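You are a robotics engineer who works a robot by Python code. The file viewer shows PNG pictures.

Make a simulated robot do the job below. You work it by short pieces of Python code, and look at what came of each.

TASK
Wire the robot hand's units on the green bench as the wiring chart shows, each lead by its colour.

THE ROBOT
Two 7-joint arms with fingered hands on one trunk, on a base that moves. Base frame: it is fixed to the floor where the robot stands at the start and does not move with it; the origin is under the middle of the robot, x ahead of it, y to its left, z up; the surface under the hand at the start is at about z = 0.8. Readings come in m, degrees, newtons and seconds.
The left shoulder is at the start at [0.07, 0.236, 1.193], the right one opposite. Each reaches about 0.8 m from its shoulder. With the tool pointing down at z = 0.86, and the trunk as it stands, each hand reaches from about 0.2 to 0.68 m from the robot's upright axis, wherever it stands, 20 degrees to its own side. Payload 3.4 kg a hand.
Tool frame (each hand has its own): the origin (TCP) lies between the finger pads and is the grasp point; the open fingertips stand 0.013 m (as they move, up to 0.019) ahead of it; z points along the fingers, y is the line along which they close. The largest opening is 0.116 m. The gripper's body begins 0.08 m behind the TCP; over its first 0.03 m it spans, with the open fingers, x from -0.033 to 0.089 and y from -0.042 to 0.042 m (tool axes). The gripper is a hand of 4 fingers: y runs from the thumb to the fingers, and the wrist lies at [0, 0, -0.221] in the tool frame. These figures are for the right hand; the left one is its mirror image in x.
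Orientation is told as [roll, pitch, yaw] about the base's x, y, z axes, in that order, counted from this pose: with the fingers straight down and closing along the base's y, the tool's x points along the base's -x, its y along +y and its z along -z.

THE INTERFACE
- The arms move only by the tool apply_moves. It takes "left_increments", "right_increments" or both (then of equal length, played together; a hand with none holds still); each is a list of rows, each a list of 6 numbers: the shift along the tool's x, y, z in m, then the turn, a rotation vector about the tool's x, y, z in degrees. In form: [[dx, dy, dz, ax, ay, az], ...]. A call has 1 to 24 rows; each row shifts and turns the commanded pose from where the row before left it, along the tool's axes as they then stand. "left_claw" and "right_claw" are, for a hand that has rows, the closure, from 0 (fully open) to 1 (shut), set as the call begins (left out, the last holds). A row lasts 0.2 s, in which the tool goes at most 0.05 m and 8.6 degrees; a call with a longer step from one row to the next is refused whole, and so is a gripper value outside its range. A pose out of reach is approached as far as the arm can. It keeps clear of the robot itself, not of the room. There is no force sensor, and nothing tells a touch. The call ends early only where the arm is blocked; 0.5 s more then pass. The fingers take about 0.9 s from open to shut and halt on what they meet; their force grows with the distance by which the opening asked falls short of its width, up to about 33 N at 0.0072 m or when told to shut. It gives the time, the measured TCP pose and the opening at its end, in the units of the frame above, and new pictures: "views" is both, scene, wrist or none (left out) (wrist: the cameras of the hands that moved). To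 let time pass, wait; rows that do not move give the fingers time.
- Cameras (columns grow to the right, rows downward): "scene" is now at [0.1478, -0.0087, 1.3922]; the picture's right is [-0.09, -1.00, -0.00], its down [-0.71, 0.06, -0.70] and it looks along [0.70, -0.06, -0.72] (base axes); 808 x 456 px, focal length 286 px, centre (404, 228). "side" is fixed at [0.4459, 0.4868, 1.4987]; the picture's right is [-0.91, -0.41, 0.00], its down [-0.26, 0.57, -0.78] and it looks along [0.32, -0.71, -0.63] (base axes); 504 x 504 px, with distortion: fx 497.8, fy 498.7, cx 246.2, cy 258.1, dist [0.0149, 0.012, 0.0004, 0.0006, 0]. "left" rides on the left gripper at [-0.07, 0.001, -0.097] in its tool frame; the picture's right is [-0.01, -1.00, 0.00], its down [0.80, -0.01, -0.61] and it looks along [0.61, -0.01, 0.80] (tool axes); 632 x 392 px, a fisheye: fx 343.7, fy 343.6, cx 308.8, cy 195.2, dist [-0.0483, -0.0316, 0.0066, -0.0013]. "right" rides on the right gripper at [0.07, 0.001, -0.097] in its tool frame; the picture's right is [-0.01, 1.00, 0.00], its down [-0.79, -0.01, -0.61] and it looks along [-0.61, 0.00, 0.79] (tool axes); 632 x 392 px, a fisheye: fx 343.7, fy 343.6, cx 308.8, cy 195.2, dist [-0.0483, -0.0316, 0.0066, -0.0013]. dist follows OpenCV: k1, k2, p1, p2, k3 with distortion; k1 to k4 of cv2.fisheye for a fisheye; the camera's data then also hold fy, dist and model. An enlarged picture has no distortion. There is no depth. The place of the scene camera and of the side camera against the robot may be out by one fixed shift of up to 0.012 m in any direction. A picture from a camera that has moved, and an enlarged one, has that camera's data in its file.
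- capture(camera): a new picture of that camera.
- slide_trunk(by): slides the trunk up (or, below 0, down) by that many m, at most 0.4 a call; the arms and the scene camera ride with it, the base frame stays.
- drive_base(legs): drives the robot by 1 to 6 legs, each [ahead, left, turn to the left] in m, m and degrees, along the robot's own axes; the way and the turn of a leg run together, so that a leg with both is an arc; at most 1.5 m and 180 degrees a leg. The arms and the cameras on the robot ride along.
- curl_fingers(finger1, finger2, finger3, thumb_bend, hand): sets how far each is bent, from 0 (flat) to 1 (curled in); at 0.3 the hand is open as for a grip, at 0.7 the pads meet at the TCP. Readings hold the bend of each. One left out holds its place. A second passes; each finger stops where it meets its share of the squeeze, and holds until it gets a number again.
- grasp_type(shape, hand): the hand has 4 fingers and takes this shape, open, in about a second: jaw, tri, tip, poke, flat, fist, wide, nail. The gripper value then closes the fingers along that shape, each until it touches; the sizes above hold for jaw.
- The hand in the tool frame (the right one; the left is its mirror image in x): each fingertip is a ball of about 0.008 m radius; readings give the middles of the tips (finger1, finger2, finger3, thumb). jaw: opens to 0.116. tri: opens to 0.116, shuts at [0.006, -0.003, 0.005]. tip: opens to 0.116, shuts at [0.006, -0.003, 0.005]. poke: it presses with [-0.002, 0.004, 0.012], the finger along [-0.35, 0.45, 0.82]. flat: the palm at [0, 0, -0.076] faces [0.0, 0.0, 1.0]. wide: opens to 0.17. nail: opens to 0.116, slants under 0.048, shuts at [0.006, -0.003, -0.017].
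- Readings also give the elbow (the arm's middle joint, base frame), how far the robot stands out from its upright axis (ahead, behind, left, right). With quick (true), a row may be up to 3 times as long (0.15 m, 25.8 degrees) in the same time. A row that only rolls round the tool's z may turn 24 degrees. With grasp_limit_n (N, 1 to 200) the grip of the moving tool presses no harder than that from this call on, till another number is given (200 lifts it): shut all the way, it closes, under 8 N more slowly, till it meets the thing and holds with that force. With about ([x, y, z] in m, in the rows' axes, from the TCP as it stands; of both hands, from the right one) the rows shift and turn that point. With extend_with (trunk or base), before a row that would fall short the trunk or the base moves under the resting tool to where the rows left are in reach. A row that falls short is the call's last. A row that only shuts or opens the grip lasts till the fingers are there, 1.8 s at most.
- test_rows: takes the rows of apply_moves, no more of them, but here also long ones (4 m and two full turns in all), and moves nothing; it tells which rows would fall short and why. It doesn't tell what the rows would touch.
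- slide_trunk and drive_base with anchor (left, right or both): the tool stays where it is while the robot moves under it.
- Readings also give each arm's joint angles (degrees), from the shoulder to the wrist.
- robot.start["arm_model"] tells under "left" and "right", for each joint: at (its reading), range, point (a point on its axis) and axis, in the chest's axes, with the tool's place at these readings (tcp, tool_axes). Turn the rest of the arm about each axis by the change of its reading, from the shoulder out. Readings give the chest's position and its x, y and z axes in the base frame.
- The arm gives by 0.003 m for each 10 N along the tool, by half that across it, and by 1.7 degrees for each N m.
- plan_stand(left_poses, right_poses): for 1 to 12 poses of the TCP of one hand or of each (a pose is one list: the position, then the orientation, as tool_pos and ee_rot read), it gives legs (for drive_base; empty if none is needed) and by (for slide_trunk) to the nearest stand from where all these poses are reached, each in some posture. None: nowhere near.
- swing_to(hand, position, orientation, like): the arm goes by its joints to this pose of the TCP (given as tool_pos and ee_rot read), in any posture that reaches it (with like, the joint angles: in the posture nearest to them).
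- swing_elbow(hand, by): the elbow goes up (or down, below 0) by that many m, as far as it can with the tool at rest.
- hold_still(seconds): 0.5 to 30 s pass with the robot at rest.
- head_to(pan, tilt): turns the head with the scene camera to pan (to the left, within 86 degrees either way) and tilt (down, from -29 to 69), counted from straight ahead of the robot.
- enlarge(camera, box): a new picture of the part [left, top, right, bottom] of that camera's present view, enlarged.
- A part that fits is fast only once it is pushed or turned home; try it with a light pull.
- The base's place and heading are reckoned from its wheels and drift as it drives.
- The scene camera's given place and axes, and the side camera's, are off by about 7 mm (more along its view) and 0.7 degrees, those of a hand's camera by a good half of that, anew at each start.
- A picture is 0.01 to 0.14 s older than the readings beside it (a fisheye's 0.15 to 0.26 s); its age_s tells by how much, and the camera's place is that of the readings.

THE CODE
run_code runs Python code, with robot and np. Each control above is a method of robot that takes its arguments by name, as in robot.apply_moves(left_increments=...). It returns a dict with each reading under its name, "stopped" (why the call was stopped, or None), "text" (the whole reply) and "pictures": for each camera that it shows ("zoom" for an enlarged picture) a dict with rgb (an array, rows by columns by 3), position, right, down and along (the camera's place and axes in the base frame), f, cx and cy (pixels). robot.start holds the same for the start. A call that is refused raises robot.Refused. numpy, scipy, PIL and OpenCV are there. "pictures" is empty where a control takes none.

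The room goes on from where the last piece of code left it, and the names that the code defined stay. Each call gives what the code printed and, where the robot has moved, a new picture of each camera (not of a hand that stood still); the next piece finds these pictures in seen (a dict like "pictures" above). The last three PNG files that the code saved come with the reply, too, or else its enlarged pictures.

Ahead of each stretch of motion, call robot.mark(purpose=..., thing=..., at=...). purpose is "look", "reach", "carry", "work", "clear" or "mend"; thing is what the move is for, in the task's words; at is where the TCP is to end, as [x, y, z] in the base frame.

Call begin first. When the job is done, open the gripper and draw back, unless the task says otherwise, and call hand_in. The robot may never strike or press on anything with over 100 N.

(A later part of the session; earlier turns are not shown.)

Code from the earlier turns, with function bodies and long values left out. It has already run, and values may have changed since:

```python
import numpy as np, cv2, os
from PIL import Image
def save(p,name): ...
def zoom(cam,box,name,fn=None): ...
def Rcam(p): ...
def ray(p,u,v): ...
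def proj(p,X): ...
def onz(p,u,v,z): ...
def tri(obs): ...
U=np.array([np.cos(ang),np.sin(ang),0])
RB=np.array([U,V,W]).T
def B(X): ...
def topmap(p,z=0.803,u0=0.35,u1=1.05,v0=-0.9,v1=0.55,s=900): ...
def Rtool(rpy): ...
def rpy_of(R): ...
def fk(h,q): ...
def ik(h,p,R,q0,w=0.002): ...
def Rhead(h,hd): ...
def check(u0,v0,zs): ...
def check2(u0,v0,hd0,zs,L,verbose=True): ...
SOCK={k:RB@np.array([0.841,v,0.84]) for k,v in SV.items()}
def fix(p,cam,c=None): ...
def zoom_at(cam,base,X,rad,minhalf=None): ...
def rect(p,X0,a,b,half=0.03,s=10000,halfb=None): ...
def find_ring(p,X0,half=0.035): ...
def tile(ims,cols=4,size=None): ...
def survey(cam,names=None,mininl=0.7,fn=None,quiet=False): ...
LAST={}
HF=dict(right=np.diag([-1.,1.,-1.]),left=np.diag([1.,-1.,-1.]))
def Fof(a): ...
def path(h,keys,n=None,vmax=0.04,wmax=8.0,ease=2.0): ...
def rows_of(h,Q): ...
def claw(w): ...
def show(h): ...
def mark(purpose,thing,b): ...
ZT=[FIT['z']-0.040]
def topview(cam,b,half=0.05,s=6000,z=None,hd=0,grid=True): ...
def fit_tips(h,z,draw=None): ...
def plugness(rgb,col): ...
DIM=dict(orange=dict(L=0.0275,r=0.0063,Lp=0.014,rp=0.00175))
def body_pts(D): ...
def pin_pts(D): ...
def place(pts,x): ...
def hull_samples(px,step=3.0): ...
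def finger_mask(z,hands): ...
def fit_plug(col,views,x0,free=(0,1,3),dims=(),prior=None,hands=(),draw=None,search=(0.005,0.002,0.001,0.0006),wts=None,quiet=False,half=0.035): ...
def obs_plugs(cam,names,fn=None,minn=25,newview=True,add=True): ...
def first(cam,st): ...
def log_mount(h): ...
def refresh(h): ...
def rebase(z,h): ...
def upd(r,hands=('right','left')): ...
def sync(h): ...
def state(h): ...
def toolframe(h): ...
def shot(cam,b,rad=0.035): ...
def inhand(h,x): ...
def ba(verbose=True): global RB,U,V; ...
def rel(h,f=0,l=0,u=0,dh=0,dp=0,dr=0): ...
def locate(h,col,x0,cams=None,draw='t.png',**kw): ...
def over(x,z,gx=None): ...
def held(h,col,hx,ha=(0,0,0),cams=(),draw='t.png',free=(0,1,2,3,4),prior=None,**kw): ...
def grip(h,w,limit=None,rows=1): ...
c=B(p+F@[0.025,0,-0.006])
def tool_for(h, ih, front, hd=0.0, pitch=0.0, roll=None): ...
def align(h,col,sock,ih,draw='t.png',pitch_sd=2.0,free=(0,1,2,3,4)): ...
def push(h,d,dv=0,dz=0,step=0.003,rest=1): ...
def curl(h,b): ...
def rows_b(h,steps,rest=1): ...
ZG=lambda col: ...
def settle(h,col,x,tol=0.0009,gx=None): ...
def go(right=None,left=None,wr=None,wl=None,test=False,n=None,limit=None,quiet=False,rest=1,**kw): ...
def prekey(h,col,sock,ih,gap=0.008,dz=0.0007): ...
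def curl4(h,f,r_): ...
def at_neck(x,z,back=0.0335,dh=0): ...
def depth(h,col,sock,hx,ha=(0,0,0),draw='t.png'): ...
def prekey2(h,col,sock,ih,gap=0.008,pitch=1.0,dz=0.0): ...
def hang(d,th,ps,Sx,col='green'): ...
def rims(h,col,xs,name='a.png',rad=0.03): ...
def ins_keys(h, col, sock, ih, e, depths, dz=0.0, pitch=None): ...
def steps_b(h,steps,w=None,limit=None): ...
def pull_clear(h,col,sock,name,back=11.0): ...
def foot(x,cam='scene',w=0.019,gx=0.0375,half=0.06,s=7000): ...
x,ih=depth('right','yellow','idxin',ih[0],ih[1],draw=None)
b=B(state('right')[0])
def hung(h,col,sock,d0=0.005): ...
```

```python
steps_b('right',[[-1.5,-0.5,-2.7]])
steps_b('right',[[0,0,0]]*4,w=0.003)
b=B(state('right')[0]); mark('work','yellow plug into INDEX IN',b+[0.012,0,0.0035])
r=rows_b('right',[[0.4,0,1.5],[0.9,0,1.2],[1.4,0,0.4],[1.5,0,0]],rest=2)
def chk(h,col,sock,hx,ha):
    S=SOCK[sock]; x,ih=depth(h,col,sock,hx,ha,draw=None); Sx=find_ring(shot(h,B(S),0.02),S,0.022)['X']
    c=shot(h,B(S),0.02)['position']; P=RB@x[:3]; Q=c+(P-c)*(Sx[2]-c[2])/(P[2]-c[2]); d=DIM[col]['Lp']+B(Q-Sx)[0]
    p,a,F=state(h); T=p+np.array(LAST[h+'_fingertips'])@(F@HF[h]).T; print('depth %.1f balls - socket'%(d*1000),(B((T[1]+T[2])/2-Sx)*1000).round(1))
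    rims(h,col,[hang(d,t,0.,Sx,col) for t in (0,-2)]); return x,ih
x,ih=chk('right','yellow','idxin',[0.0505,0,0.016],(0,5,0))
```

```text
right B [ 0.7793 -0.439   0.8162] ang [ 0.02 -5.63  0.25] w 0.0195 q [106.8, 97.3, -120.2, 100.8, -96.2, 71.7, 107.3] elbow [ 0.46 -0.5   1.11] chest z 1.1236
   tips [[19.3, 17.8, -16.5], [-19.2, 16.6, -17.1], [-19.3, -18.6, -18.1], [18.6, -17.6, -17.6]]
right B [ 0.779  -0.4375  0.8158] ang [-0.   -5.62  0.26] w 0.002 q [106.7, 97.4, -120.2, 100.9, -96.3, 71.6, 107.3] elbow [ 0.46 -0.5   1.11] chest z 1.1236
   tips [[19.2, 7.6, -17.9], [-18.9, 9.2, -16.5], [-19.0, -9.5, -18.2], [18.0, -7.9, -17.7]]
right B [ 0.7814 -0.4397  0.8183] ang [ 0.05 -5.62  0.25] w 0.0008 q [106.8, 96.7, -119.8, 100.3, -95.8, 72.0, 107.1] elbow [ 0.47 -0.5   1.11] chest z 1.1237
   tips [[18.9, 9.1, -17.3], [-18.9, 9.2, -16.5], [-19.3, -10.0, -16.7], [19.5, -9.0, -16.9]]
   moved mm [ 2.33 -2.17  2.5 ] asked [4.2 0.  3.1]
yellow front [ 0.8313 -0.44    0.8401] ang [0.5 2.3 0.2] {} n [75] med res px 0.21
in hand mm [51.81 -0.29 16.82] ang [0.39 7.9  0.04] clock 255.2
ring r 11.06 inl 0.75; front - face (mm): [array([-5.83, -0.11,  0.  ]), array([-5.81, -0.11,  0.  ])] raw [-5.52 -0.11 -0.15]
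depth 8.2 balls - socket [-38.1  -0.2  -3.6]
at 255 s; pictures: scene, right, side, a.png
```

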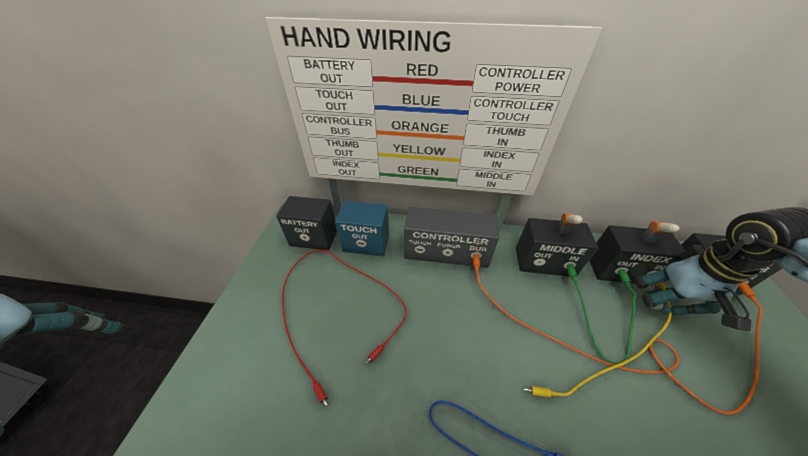

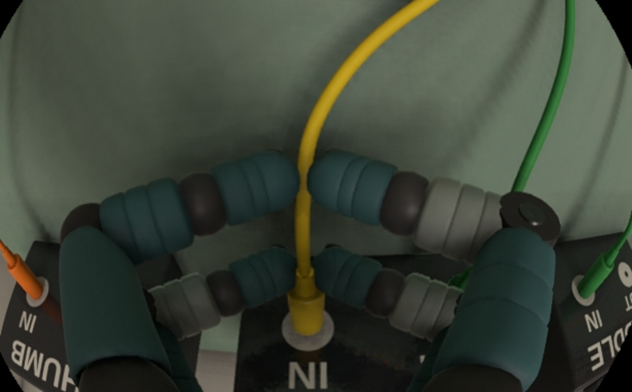

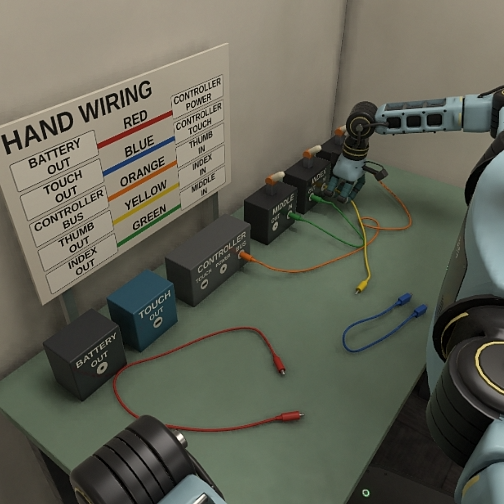

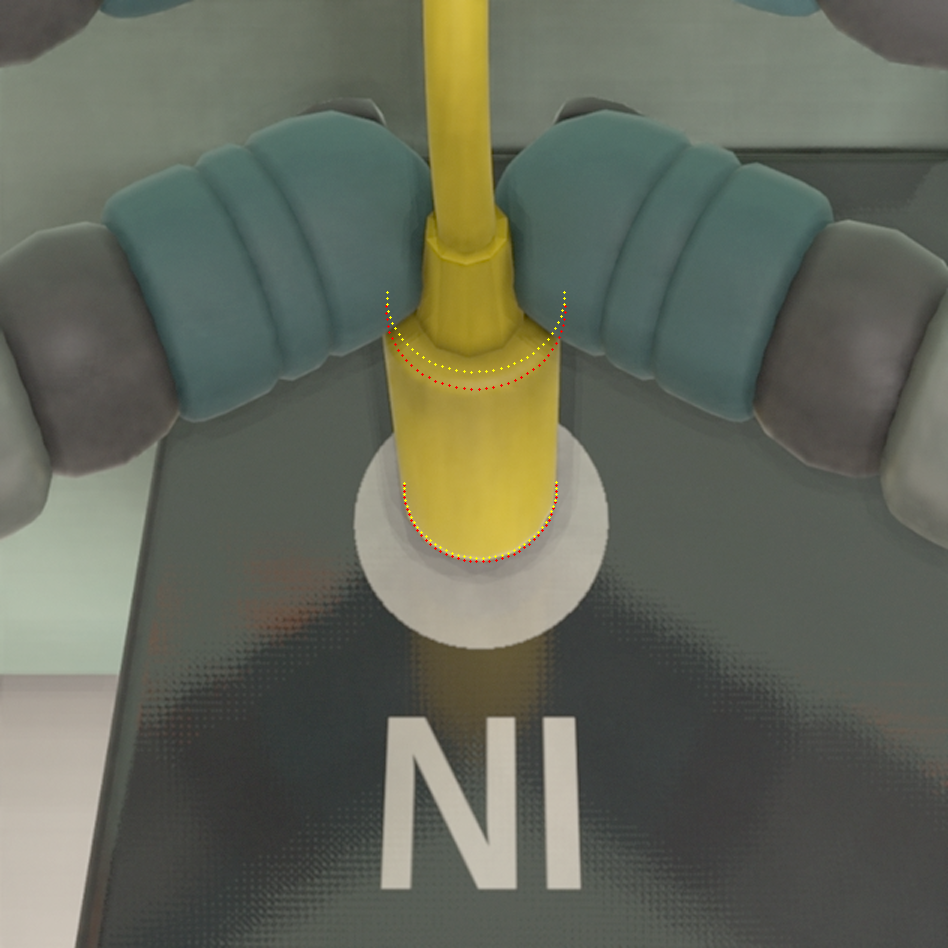

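```python
r=rows_b('right',[[1.3,0,0.5],[1.5,-0.1,0.4],[1.5,-0.2,0.3]]+[[1.5,-0.12,0.05]]*6,rest=2)
x,ih=chk('right','yellow','idxin',[0.0495,0,0.0155],(0,5,0))
```

```text
right B [ 0.7948 -0.4392  0.8189] ang [-0.   -5.51  0.24] w 0.0008 q [106.3, 93.7, -120.0, 97.0, -94.2, 71.1, 106.6] elbow [ 0.48 -0.49  1.11] chest z 1.1237
   tips [[18.9, 9.1, -17.3], [-18.9, 10.2, -14.9], [-18.5, -11.4, -16.0], [19.5, -9.0, -16.9]]
   moved mm [13.48  0.45  0.62] asked [13.3  -1.02  1.5 ]
yellow front [ 0.8338 -0.4392  0.8411] ang [1.1 3.3 0.2] {} n [70] med res px 0.16
in hand mm [40.97  0.11 18.34] ang [1.11 8.82 0.11] clock 257.5
ring r 11.04 inl 0.75; front - face (mm): [array([-2.44, -0.2 ,  0.  ]), array([-2.43, -0.2 ,  0.  ])] raw [-2.95 -0.19  0.26]
depth 11.6 balls - socket [-24.8  -0.9  -4.8]
at 258 s; pictures: scene, right, side, a.png
```

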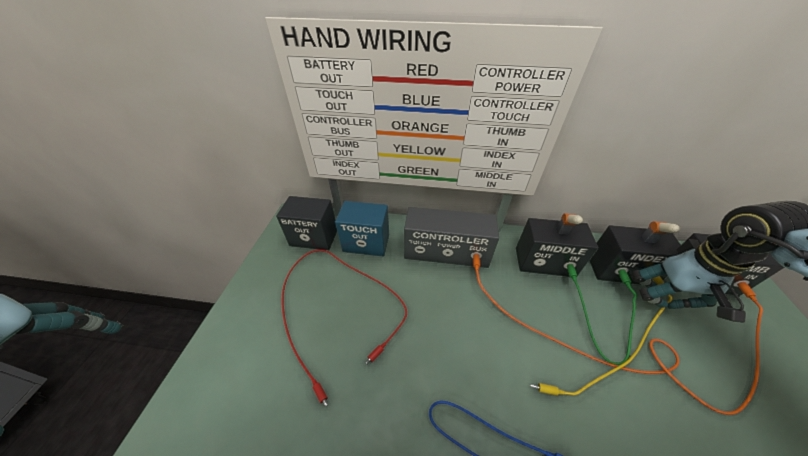

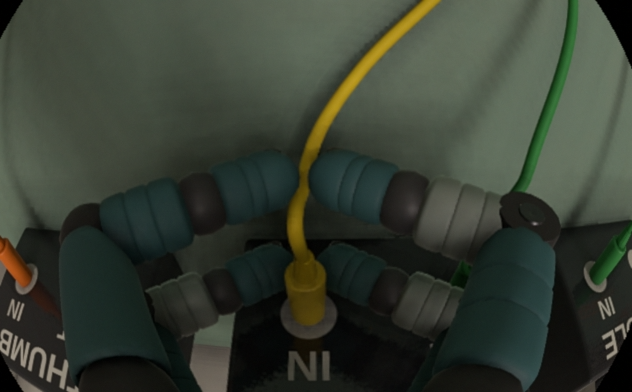

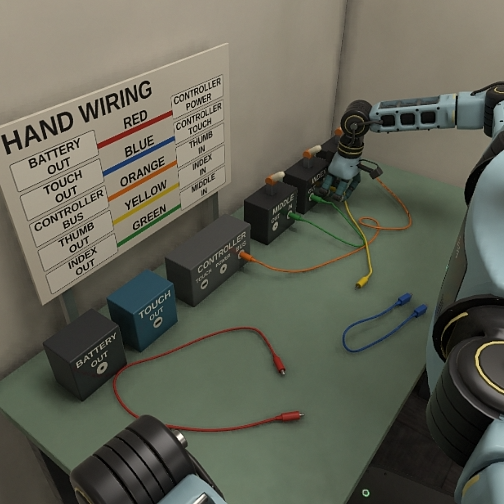

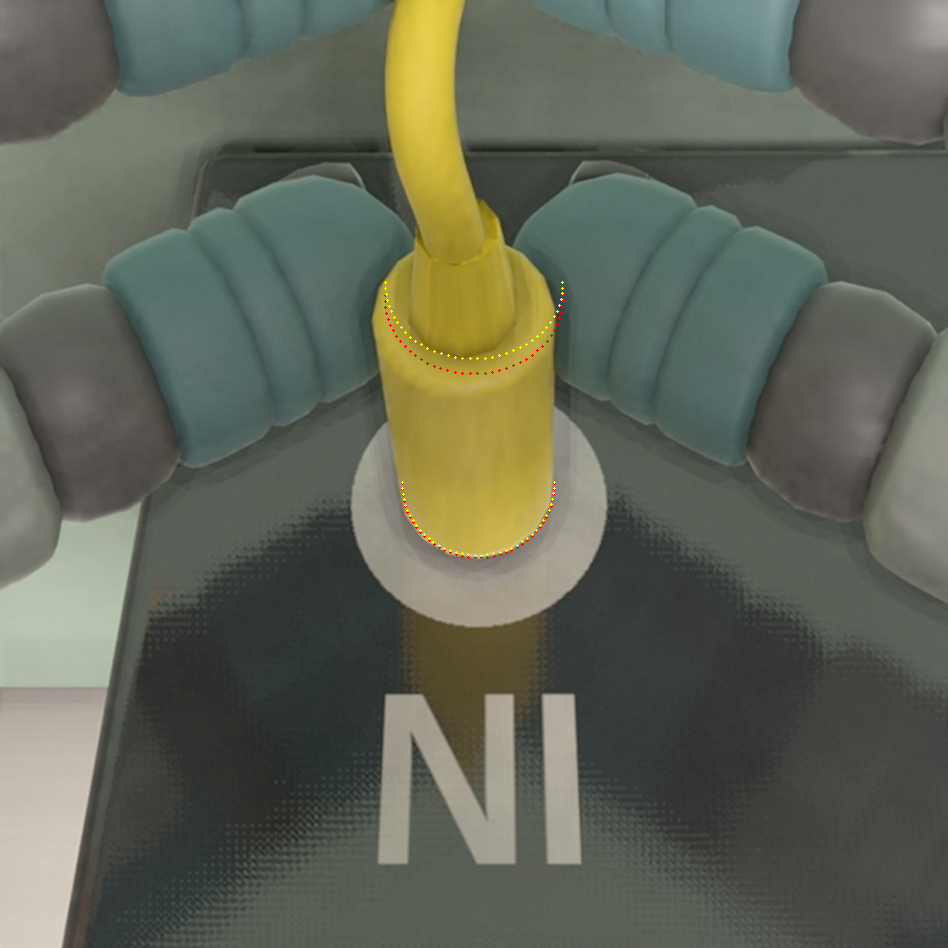

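```python
b=B(state('right')[0]); mark('mend','yellow plug in INDEX IN',b+[-0.011,0,0.002])
steps_b('right',[[0,0,0],[0,0,0],[-3,0,0],[-5.5,0.3,0.7],[-3,0.3,0.8],[0,0,0],[0,0,0]],w=0.019)
bs,ss=hung('right','yellow','idxin',0.011)
```

```text
right B [ 0.785  -0.4384  0.8221] ang [-0.01 -5.61  0.25] w 0.0196 q [106.3, 96.2, -118.8, 99.7, -95.4, 72.4, 107.0] elbow [ 0.47 -0.5   1.11] chest z 1.1244
   tips [[19.4, 17.7, -17.4], [-18.7, 19.1, -16.8], [-18.5, -18.5, -16.8], [19.7, -17.6, -17.0]]
yellow front [ 0.8326 -0.4382  0.8408] ang [ 0.8  1.  -0. ] {} n [131] med res px 0.25
in hand mm [49.26  0.25 14.  ] ang [ 0.76  6.59 -0.17] clock 259.7
depth 10.9 pitch 1.0 heading 0.8 | shoulder - socket [-31.2  -0.5   0.4] | balls - shoulder [-3.8  0.4 -0.1] | balls - socket [-35.   -0.1   0.3]
at 260 s; pictures: scene, right, side, t.png
```

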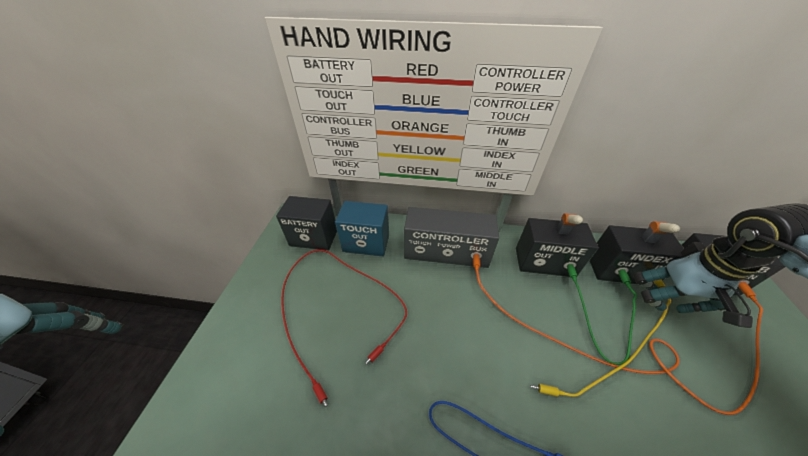

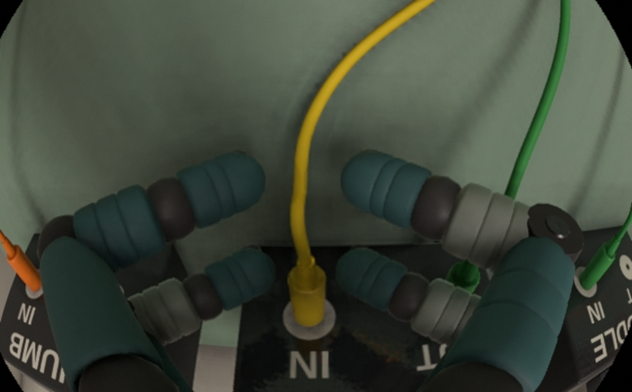

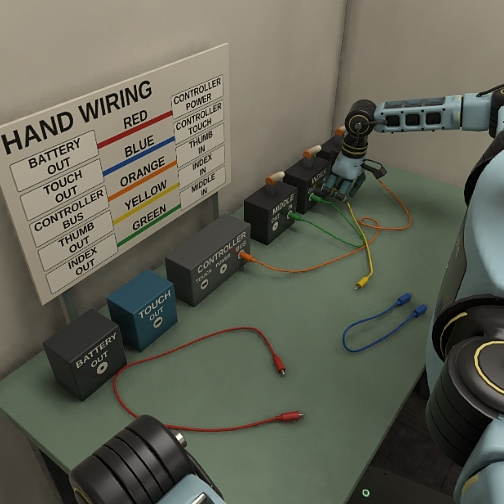

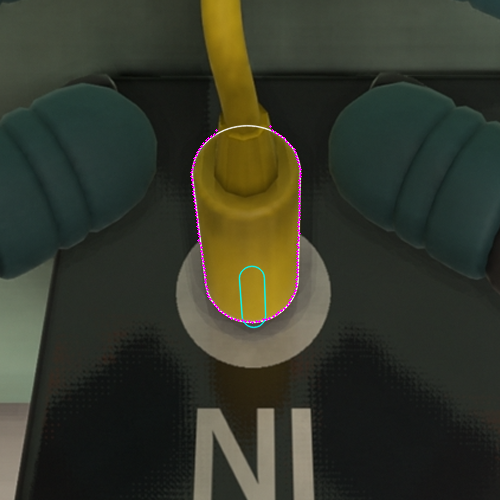

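```python
b=B(state('right')[0]); mark('work','yellow plug into INDEX IN',b+[0.004,0,-0.0005])
steps_b('right',[[-0.7,-0.2,-0.6],[0,0,0],[0,0,0],[0,0,0]],w=0.003)
r=rows_b('right',[[1.5,-0.1,0]]*6+[[1.0,0,0]],rest=2)
x,ih=chk('right','yellow','idxin',[0.0495,0,0.0145],(0,5,0))
```

```text
right B [ 0.783  -0.4392  0.8219] ang [-0.04 -5.58  0.3 ] w 0.002 q [106.3, 96.5, -118.8, 100.0, -95.6, 72.4, 107.0] elbow [ 0.47 -0.5   1.11] chest z 1.1244
   tips [[19.2, 9.0, -18.1], [-19.7, 9.6, -15.3], [-19.0, -10.3, -16.3], [18.6, -9.2, -16.7]]
right B [ 0.7887 -0.4403  0.8221] ang [ 0.08 -5.79  0.22] w 0.0026 q [105.8, 94.9, -118.9, 98.2, -94.7, 71.6, 106.6] elbow [ 0.48 -0.49  1.11] chest z 1.123
   tips [[19.2, 9.0, -18.1], [-18.6, 9.7, -16.7], [-18.7, -10.0, -16.9], [18.6, -9.2, -16.7]]
   moved mm [ 5.63 -1.08  0.2 ] asked [10.  -0.6  0. ]
yellow front [ 0.8379 -0.4397  0.8403] ang [1.9 0.8 0.2] {} n [63] med res px 0.23
in hand mm [50.85  0.62 13.15] ang [1.78 6.63 0.18] clock 263.7
ring r 11.06 inl 0.73; front - face (mm): [array([ 0.22, -0.2 ,  0.  ]), array([ 0.22, -0.2 ,  0.  ])] raw [ 1.12 -0.2  -0.45]
depth 14.2 balls - socket [-31.3  -1.   -0.1]
at 264 s; pictures: scene, right, side, a.png
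```

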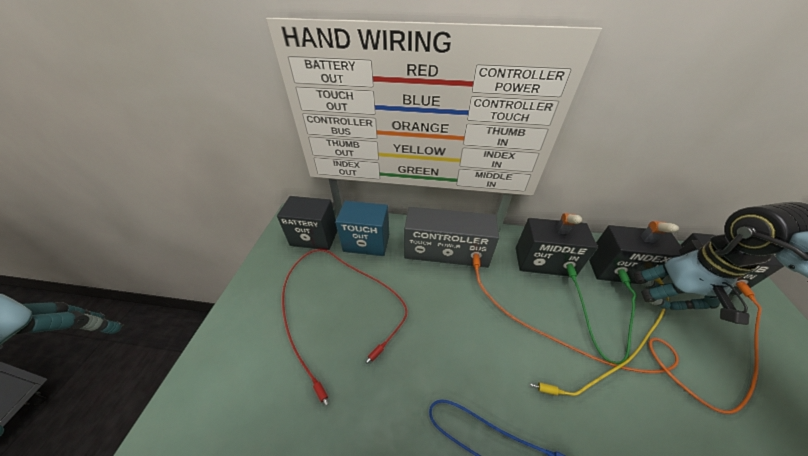

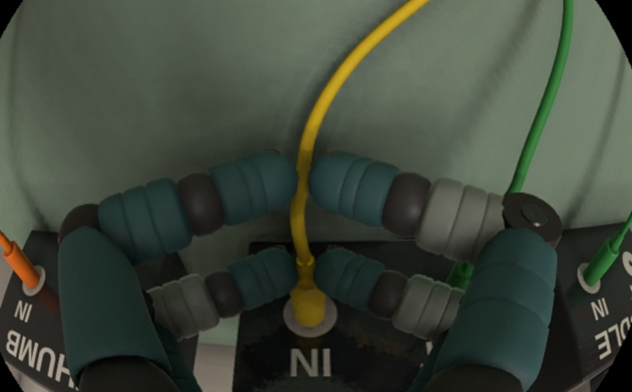

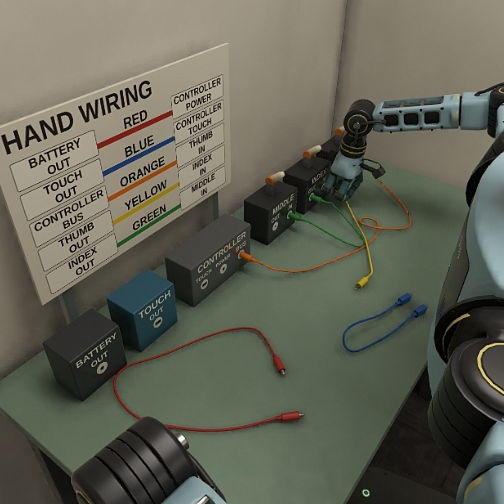

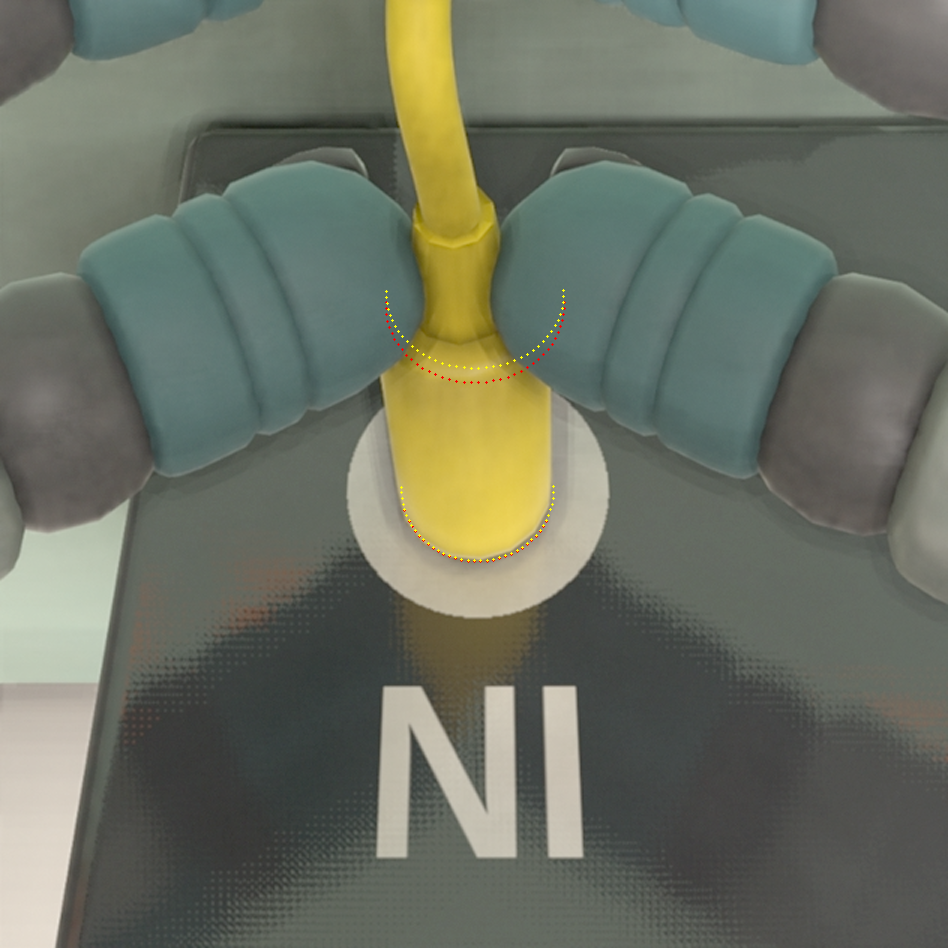

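```python
pull_clear('right','yellow','idxin','yellow plug in INDEX IN',back=10)
base=robot.capture(camera='scene')['pictures']['scene']
c=B(onz(fix(base,'scene'),np.array([[540,387]]),ZT[0]+0.0065)[0]) if True else None
print(c)
```

```text
right B [ 0.7849 -0.4391  0.8216] ang [ 0.12 -5.55  0.13] w 0.002 q [105.7, 96.3, -118.3, 99.7, -95.4, 72.3, 106.8] elbow [ 0.47 -0.5   1.11] chest z 1.1244
   tips [[19.2, 9.0, -18.1], [-19.2, 9.4, -16.7], [-19.0, -9.0, -17.0], [18.6, -9.2, -16.7]]
right B [ 0.7747 -0.4399  0.8452] ang [ 0.02 -5.65  0.2 ] w 0.0219 q [106.7, 99.7, -114.5, 103.2, -96.0, 77.4, 106.9] elbow [ 0.45 -0.5   1.11] chest z 1.1233
   tips [[18.5, 18.6, -16.6], [-19.2, 18.6, -17.4], [-19.5, -19.0, -18.5], [17.7, -18.9, -16.8]]
yellow front [ 0.8372 -0.439   0.841 ] ang [ 1.2 -0.6  0. ] {} n [138] med res px 0.26
in hand mm [ 61.83   0.92 -10.31] ang [ 1.22  5.03 -0.08] clock 267.2
ring r 10.97 inl 0.77; front - face (mm): [array([ 0.1 , -0.14,  0.  ]), array([ 0.1 , -0.14,  0.  ])] raw [ 0.41 -0.14 -0.19]
Traceback (most recent call last):
  File "code135", line 3, in <module>
    c=B(onz(fix(base,'scene'),np.array([[540,387]]),ZT[0]+0.0065)[0]) if True else None
        ~~~^^^^^^^^^^^^^^^^^^^^^^^^^^^^^^^^^^^^^^^^^^^^^^^^^^^^^^
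TypeError: onz() missing 1 required positional argument: 'z'
at 267 s; pictures: scene, right, side, t.png
```

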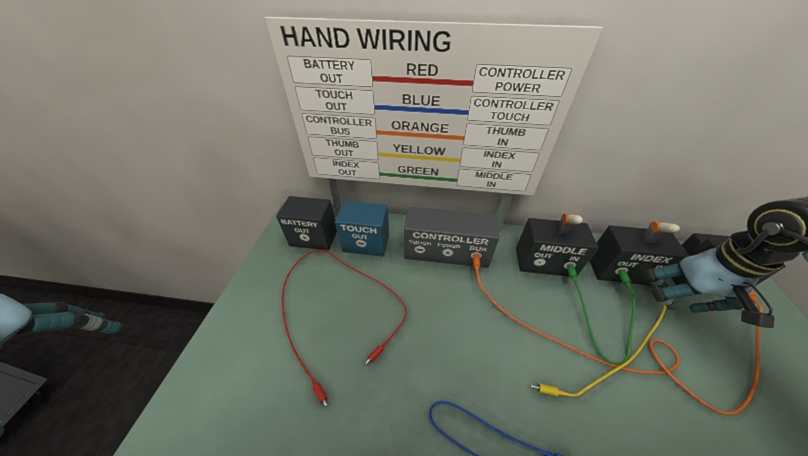

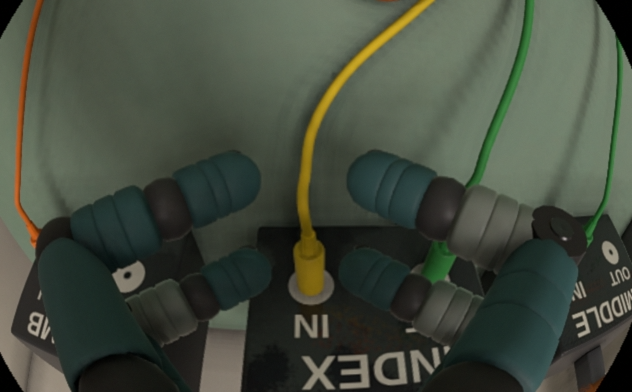

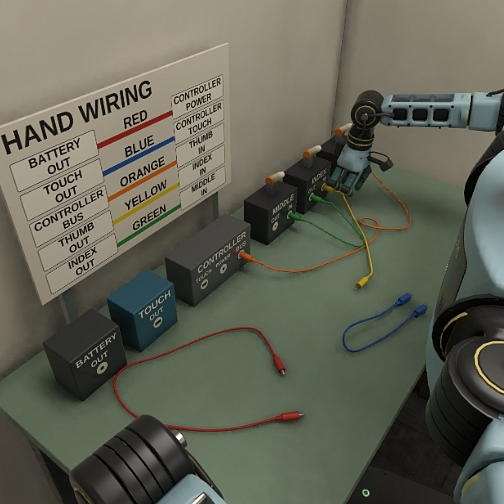

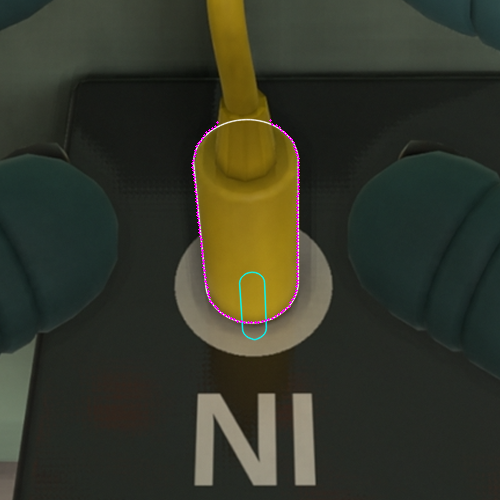

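```python
def pix(cam,u,v,z=None):
    base=fix(robot.capture(camera=cam)['pictures'][cam],cam); return B(onz(base,u,v,z or ZT[0]+0.0065))
c=pix('scene',540,387); c2=pix('scene',560,391); hd=np.degrees(np.arctan2(*(c-c2)[[1,0]])); print(c,hd)
yA=locate('right','yellow',[c[0],c[1],hd],cams=['side','scene'],free=(0,1,3),draw=None)
yA=locate('right','yellow',[yA[0],yA[1],yA[3]],cams=['side','scene'],free=(0,1,3),draw='t.png')
Image.fromarray(np.hstack([foot(yA,'scene',w=0.022),foot(yA,'side',w=0.022)])).save('a.png')
Image.fromarray(topview('scene',[0.66,-0.40],half=0.25,s=2000,grid=False)).save('b.png')
```

```text
[ 0.6049 -0.1874  0.808 ] 86.92383226089652
yellow front [ 0.6035 -0.1855  0.808 ] ang [85.1  0.   0. ] {} n [63, 100] med res px 0.25
yellow front [ 0.6036 -0.1856  0.808 ] ang [85.  0.  0.] {} n [63, 100] med res px 0.26
at 267 s; pictures: t.png, a.png, b.png
```

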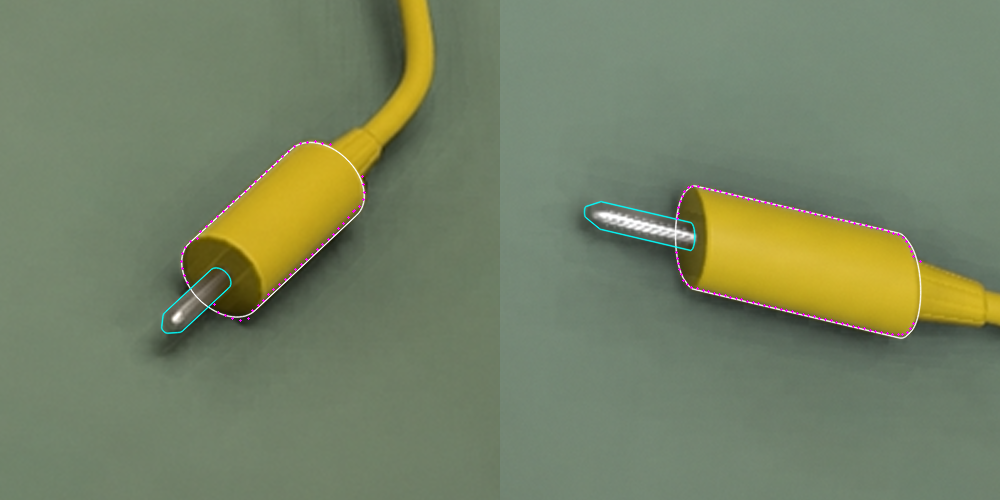

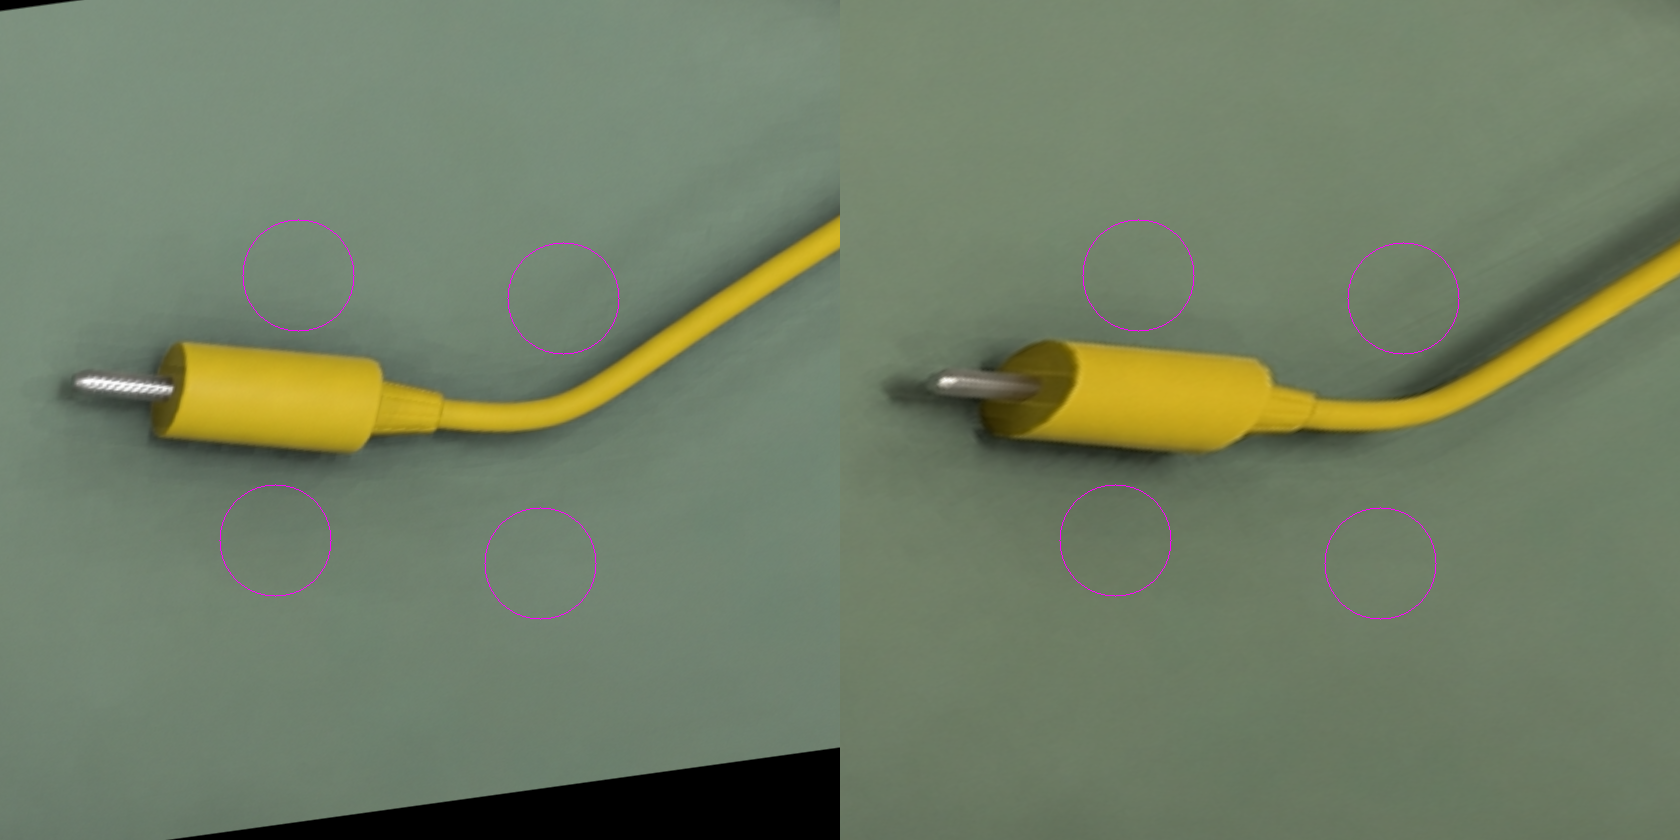

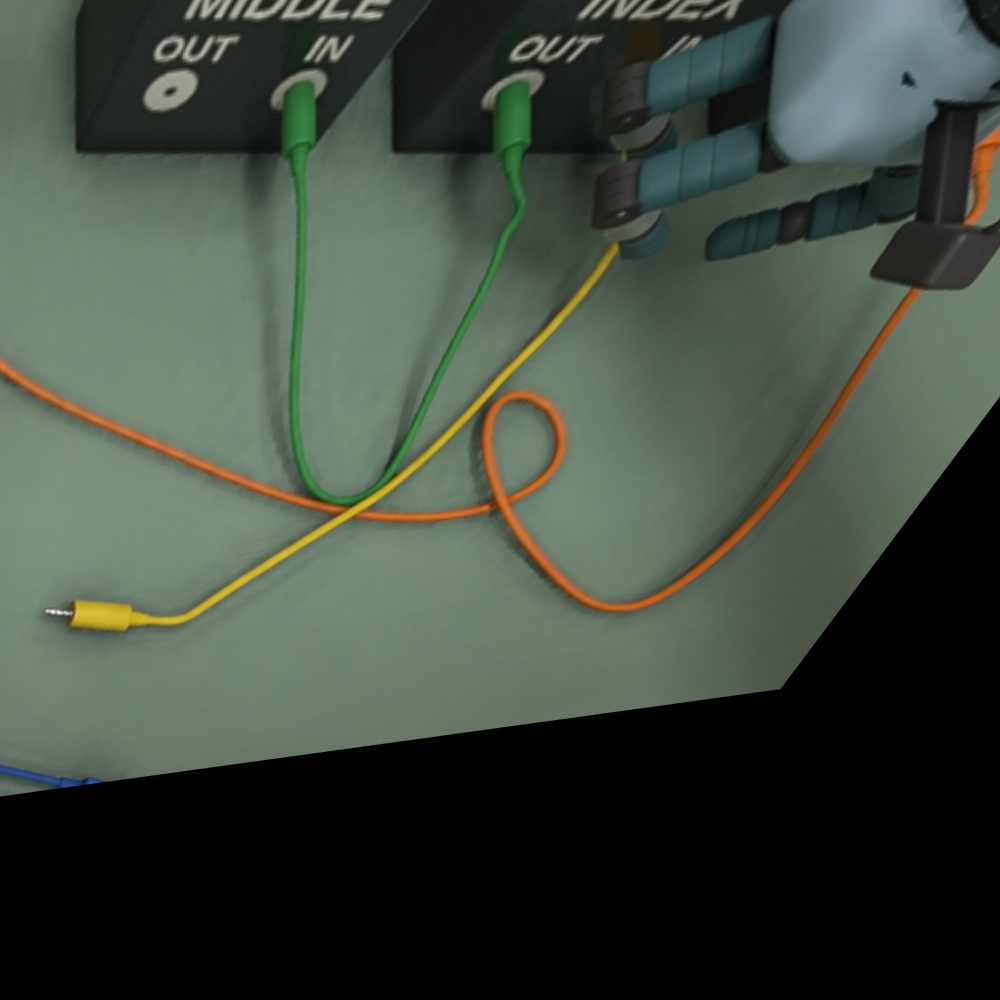

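```python
k=over(yA,0.811,gx=0.0375)
ih0=(np.array([0.0378,-0.0005,0.0128]),np.array([0.0,1.0,0.]))
kp=prekey2('right','yellow','thout',ih0,gap=0.008,pitch=0.5)
keys=[[0.735,-0.41,0.862,12,-3,0],[k[0]+0.012,k[1]-0.02,0.838,k[3]-9,0,0],list(k)+[0,0]]
carry=[[k[0],k[1]-0.012,0.825,80,0,0],[0.585,-0.36,0.842,55,0,0],[0.60,-0.49,0.842,22,0,0],[0.68,-0.54,0.836,4,0,0],kp]
Q=path('right',keys+carry,vmax=0.04,wmax=8); idx=np.linspace(0,len(Q)-1,25).round().astype(int)
print(robot.test_rows(right_increments=rows_of('right',Q[idx]))['text'][:300])
mark('reach','yellow lead, second plug',[k[0],k[1],0.791])
go(right=keys,rest=2)
yA,ih=settle('right','yellow',yA)
```

```text
right hand would fall short: row 8, 9, 10, 11, 12, 13, 14, 15 (row 8: joint 4 at its end (1 is at the shoulder); short by 0.008 m and 2.0 degrees; another posture of the arm reaches the last pose; with extend_with the robot looks for a place from which the rows are in reach)
right fingertips at the 
right B [ 0.6354 -0.2816  0.8493] ang [60.7   0.05 -0.12] w 0.0219 q [101.6, 105.3, -113.3, 144.1, -101.8, 85.4, 81.5] elbow [ 0.43 -0.51  1.1 ] chest z 1.1217
   tips [[18.5, 18.6, -16.6], [-19.2, 18.6, -17.4], [-19.5, -19.0, -18.5], [17.7, -18.9, -16.8]]
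yellow front [ 0.6036 -0.1856  0.808 ] ang [85.  0.  0.] {} n [0] med res px nan
in hand [ 68.16  74.86 -41.14] [24.32 -0.09  0.09]
at 270 s; pictures: scene, right, side, t.png
```

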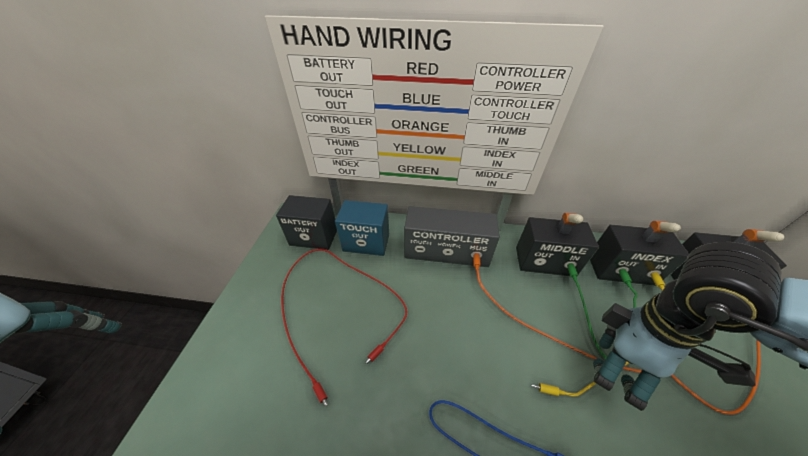

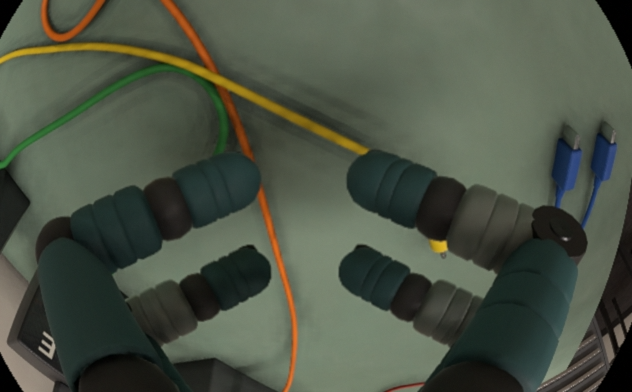

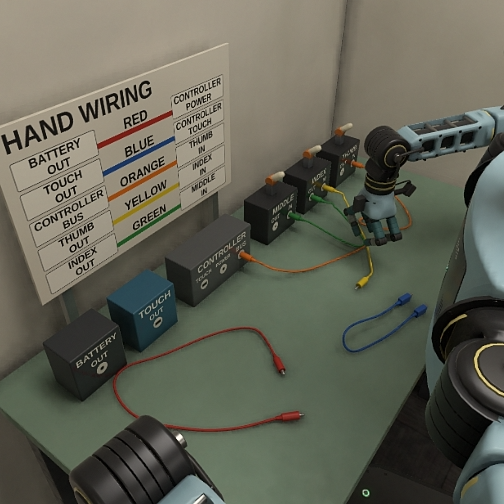

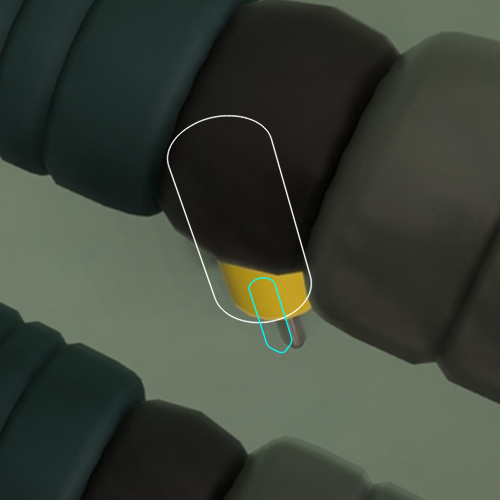

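```python
Image.fromarray(topview('side',[0.51,-0.14],half=0.14,s=3500,grid=True)).save('a.png')
z=shot('right',[0.495,-0.215,0.808],0.045); im=np.asarray(z['rgb']).astype(np.float32); Image.fromarray((255*(im/255)**0.7).astype(np.uint8)).save('b.png')
z=shot('side',[0.495,-0.215,0.808],0.045); im=np.asarray(z['rgb']).astype(np.float32); Image.fromarray((255*(im/255)**0.7).astype(np.uint8)).save('c.png')
```

```text
at 270 s; pictures: a.png, b.png, c.png
```

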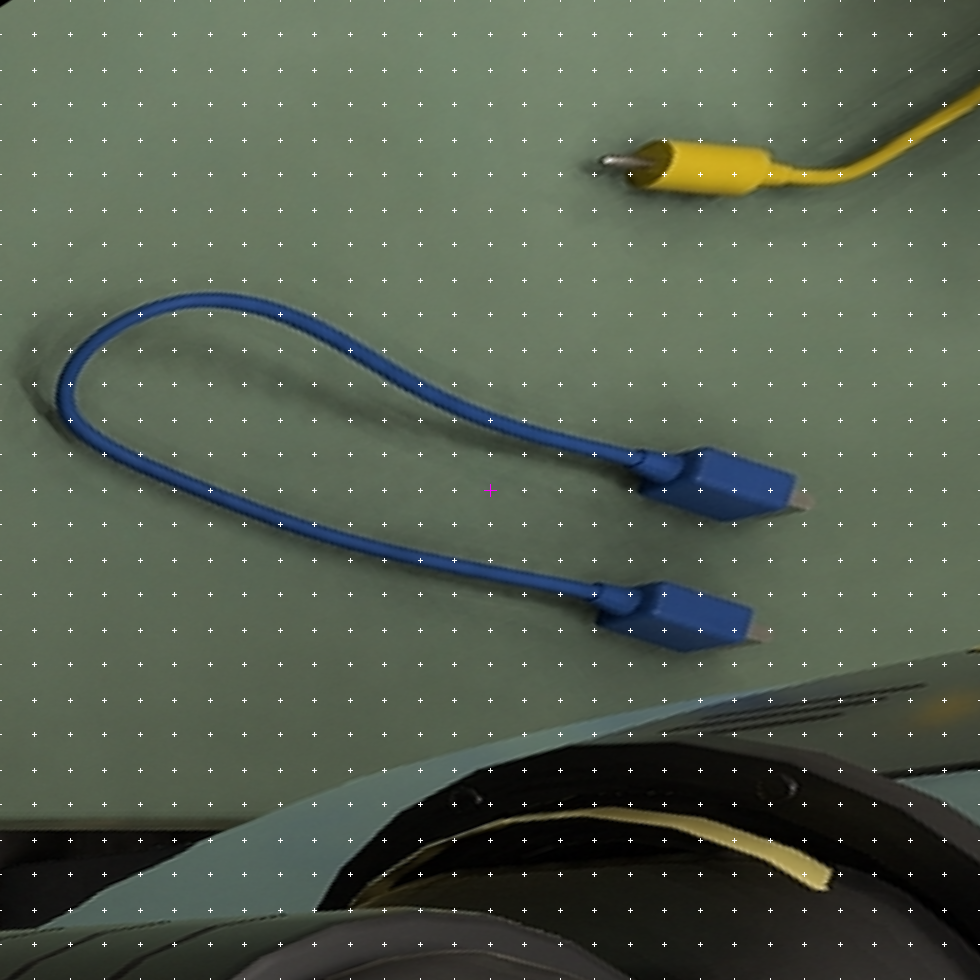

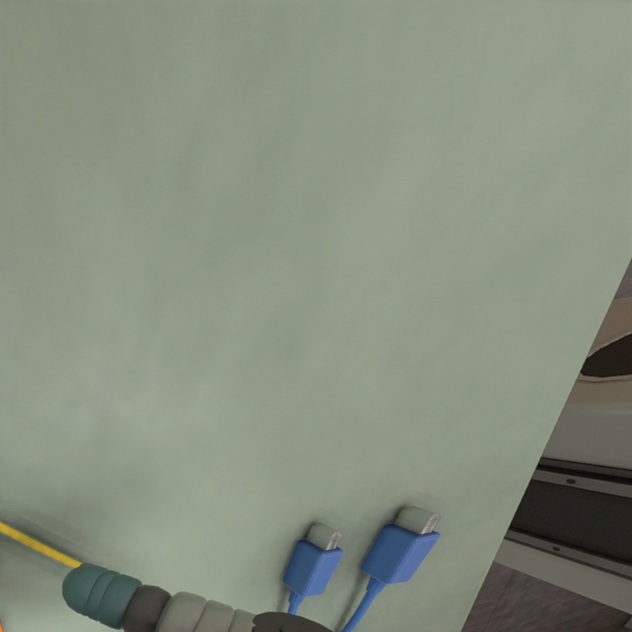

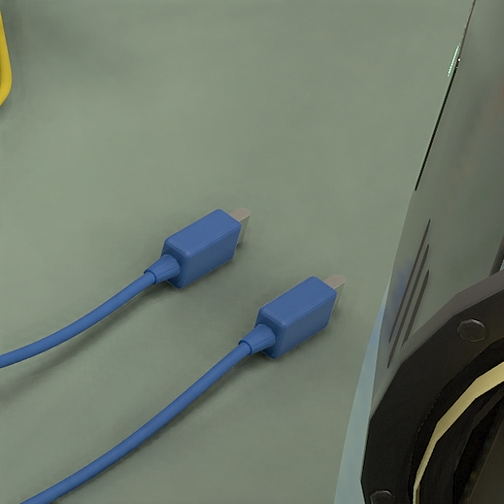

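```python
def sv(z,fn,k=1.5,g=0.7):
    im=np.asarray(z['rgb']).astype(np.float32); im=(255*(im/255)**g).astype(np.uint8); im=cv2.resize(im,None,fx=k,fy=k,interpolation=cv2.INTER_CUBIC)
    if fn: Image.fromarray(im).save(fn)
    return im
z=fix(rebase(zoom('right',[530,100,632,202]),'right'),'right') if False else None
r=robot.enlarge(camera='right',box=[535,105,630,200]); zb=r['pictures']['zoom']; sv(zb,'a.png')
z1=shot('side',[0.495,-0.212,0.808],0.025); sv(z1,'b.png',2)
ims=[cv2.resize(sv(shot(c_,B(SOCK[s_]),0.012),None,1),(600,600) if c_=='side' else (1063,600)) for c_ in ('side','scene') for s_ in ('touch','ctouch')]
Image.fromarray(np.vstack([np.hstack([ims[0],ims[2]]),np.hstack([ims[1],ims[3]])])).save('c.png')
```

```text
at 270 s; pictures: a.png, b.png, c.png
```

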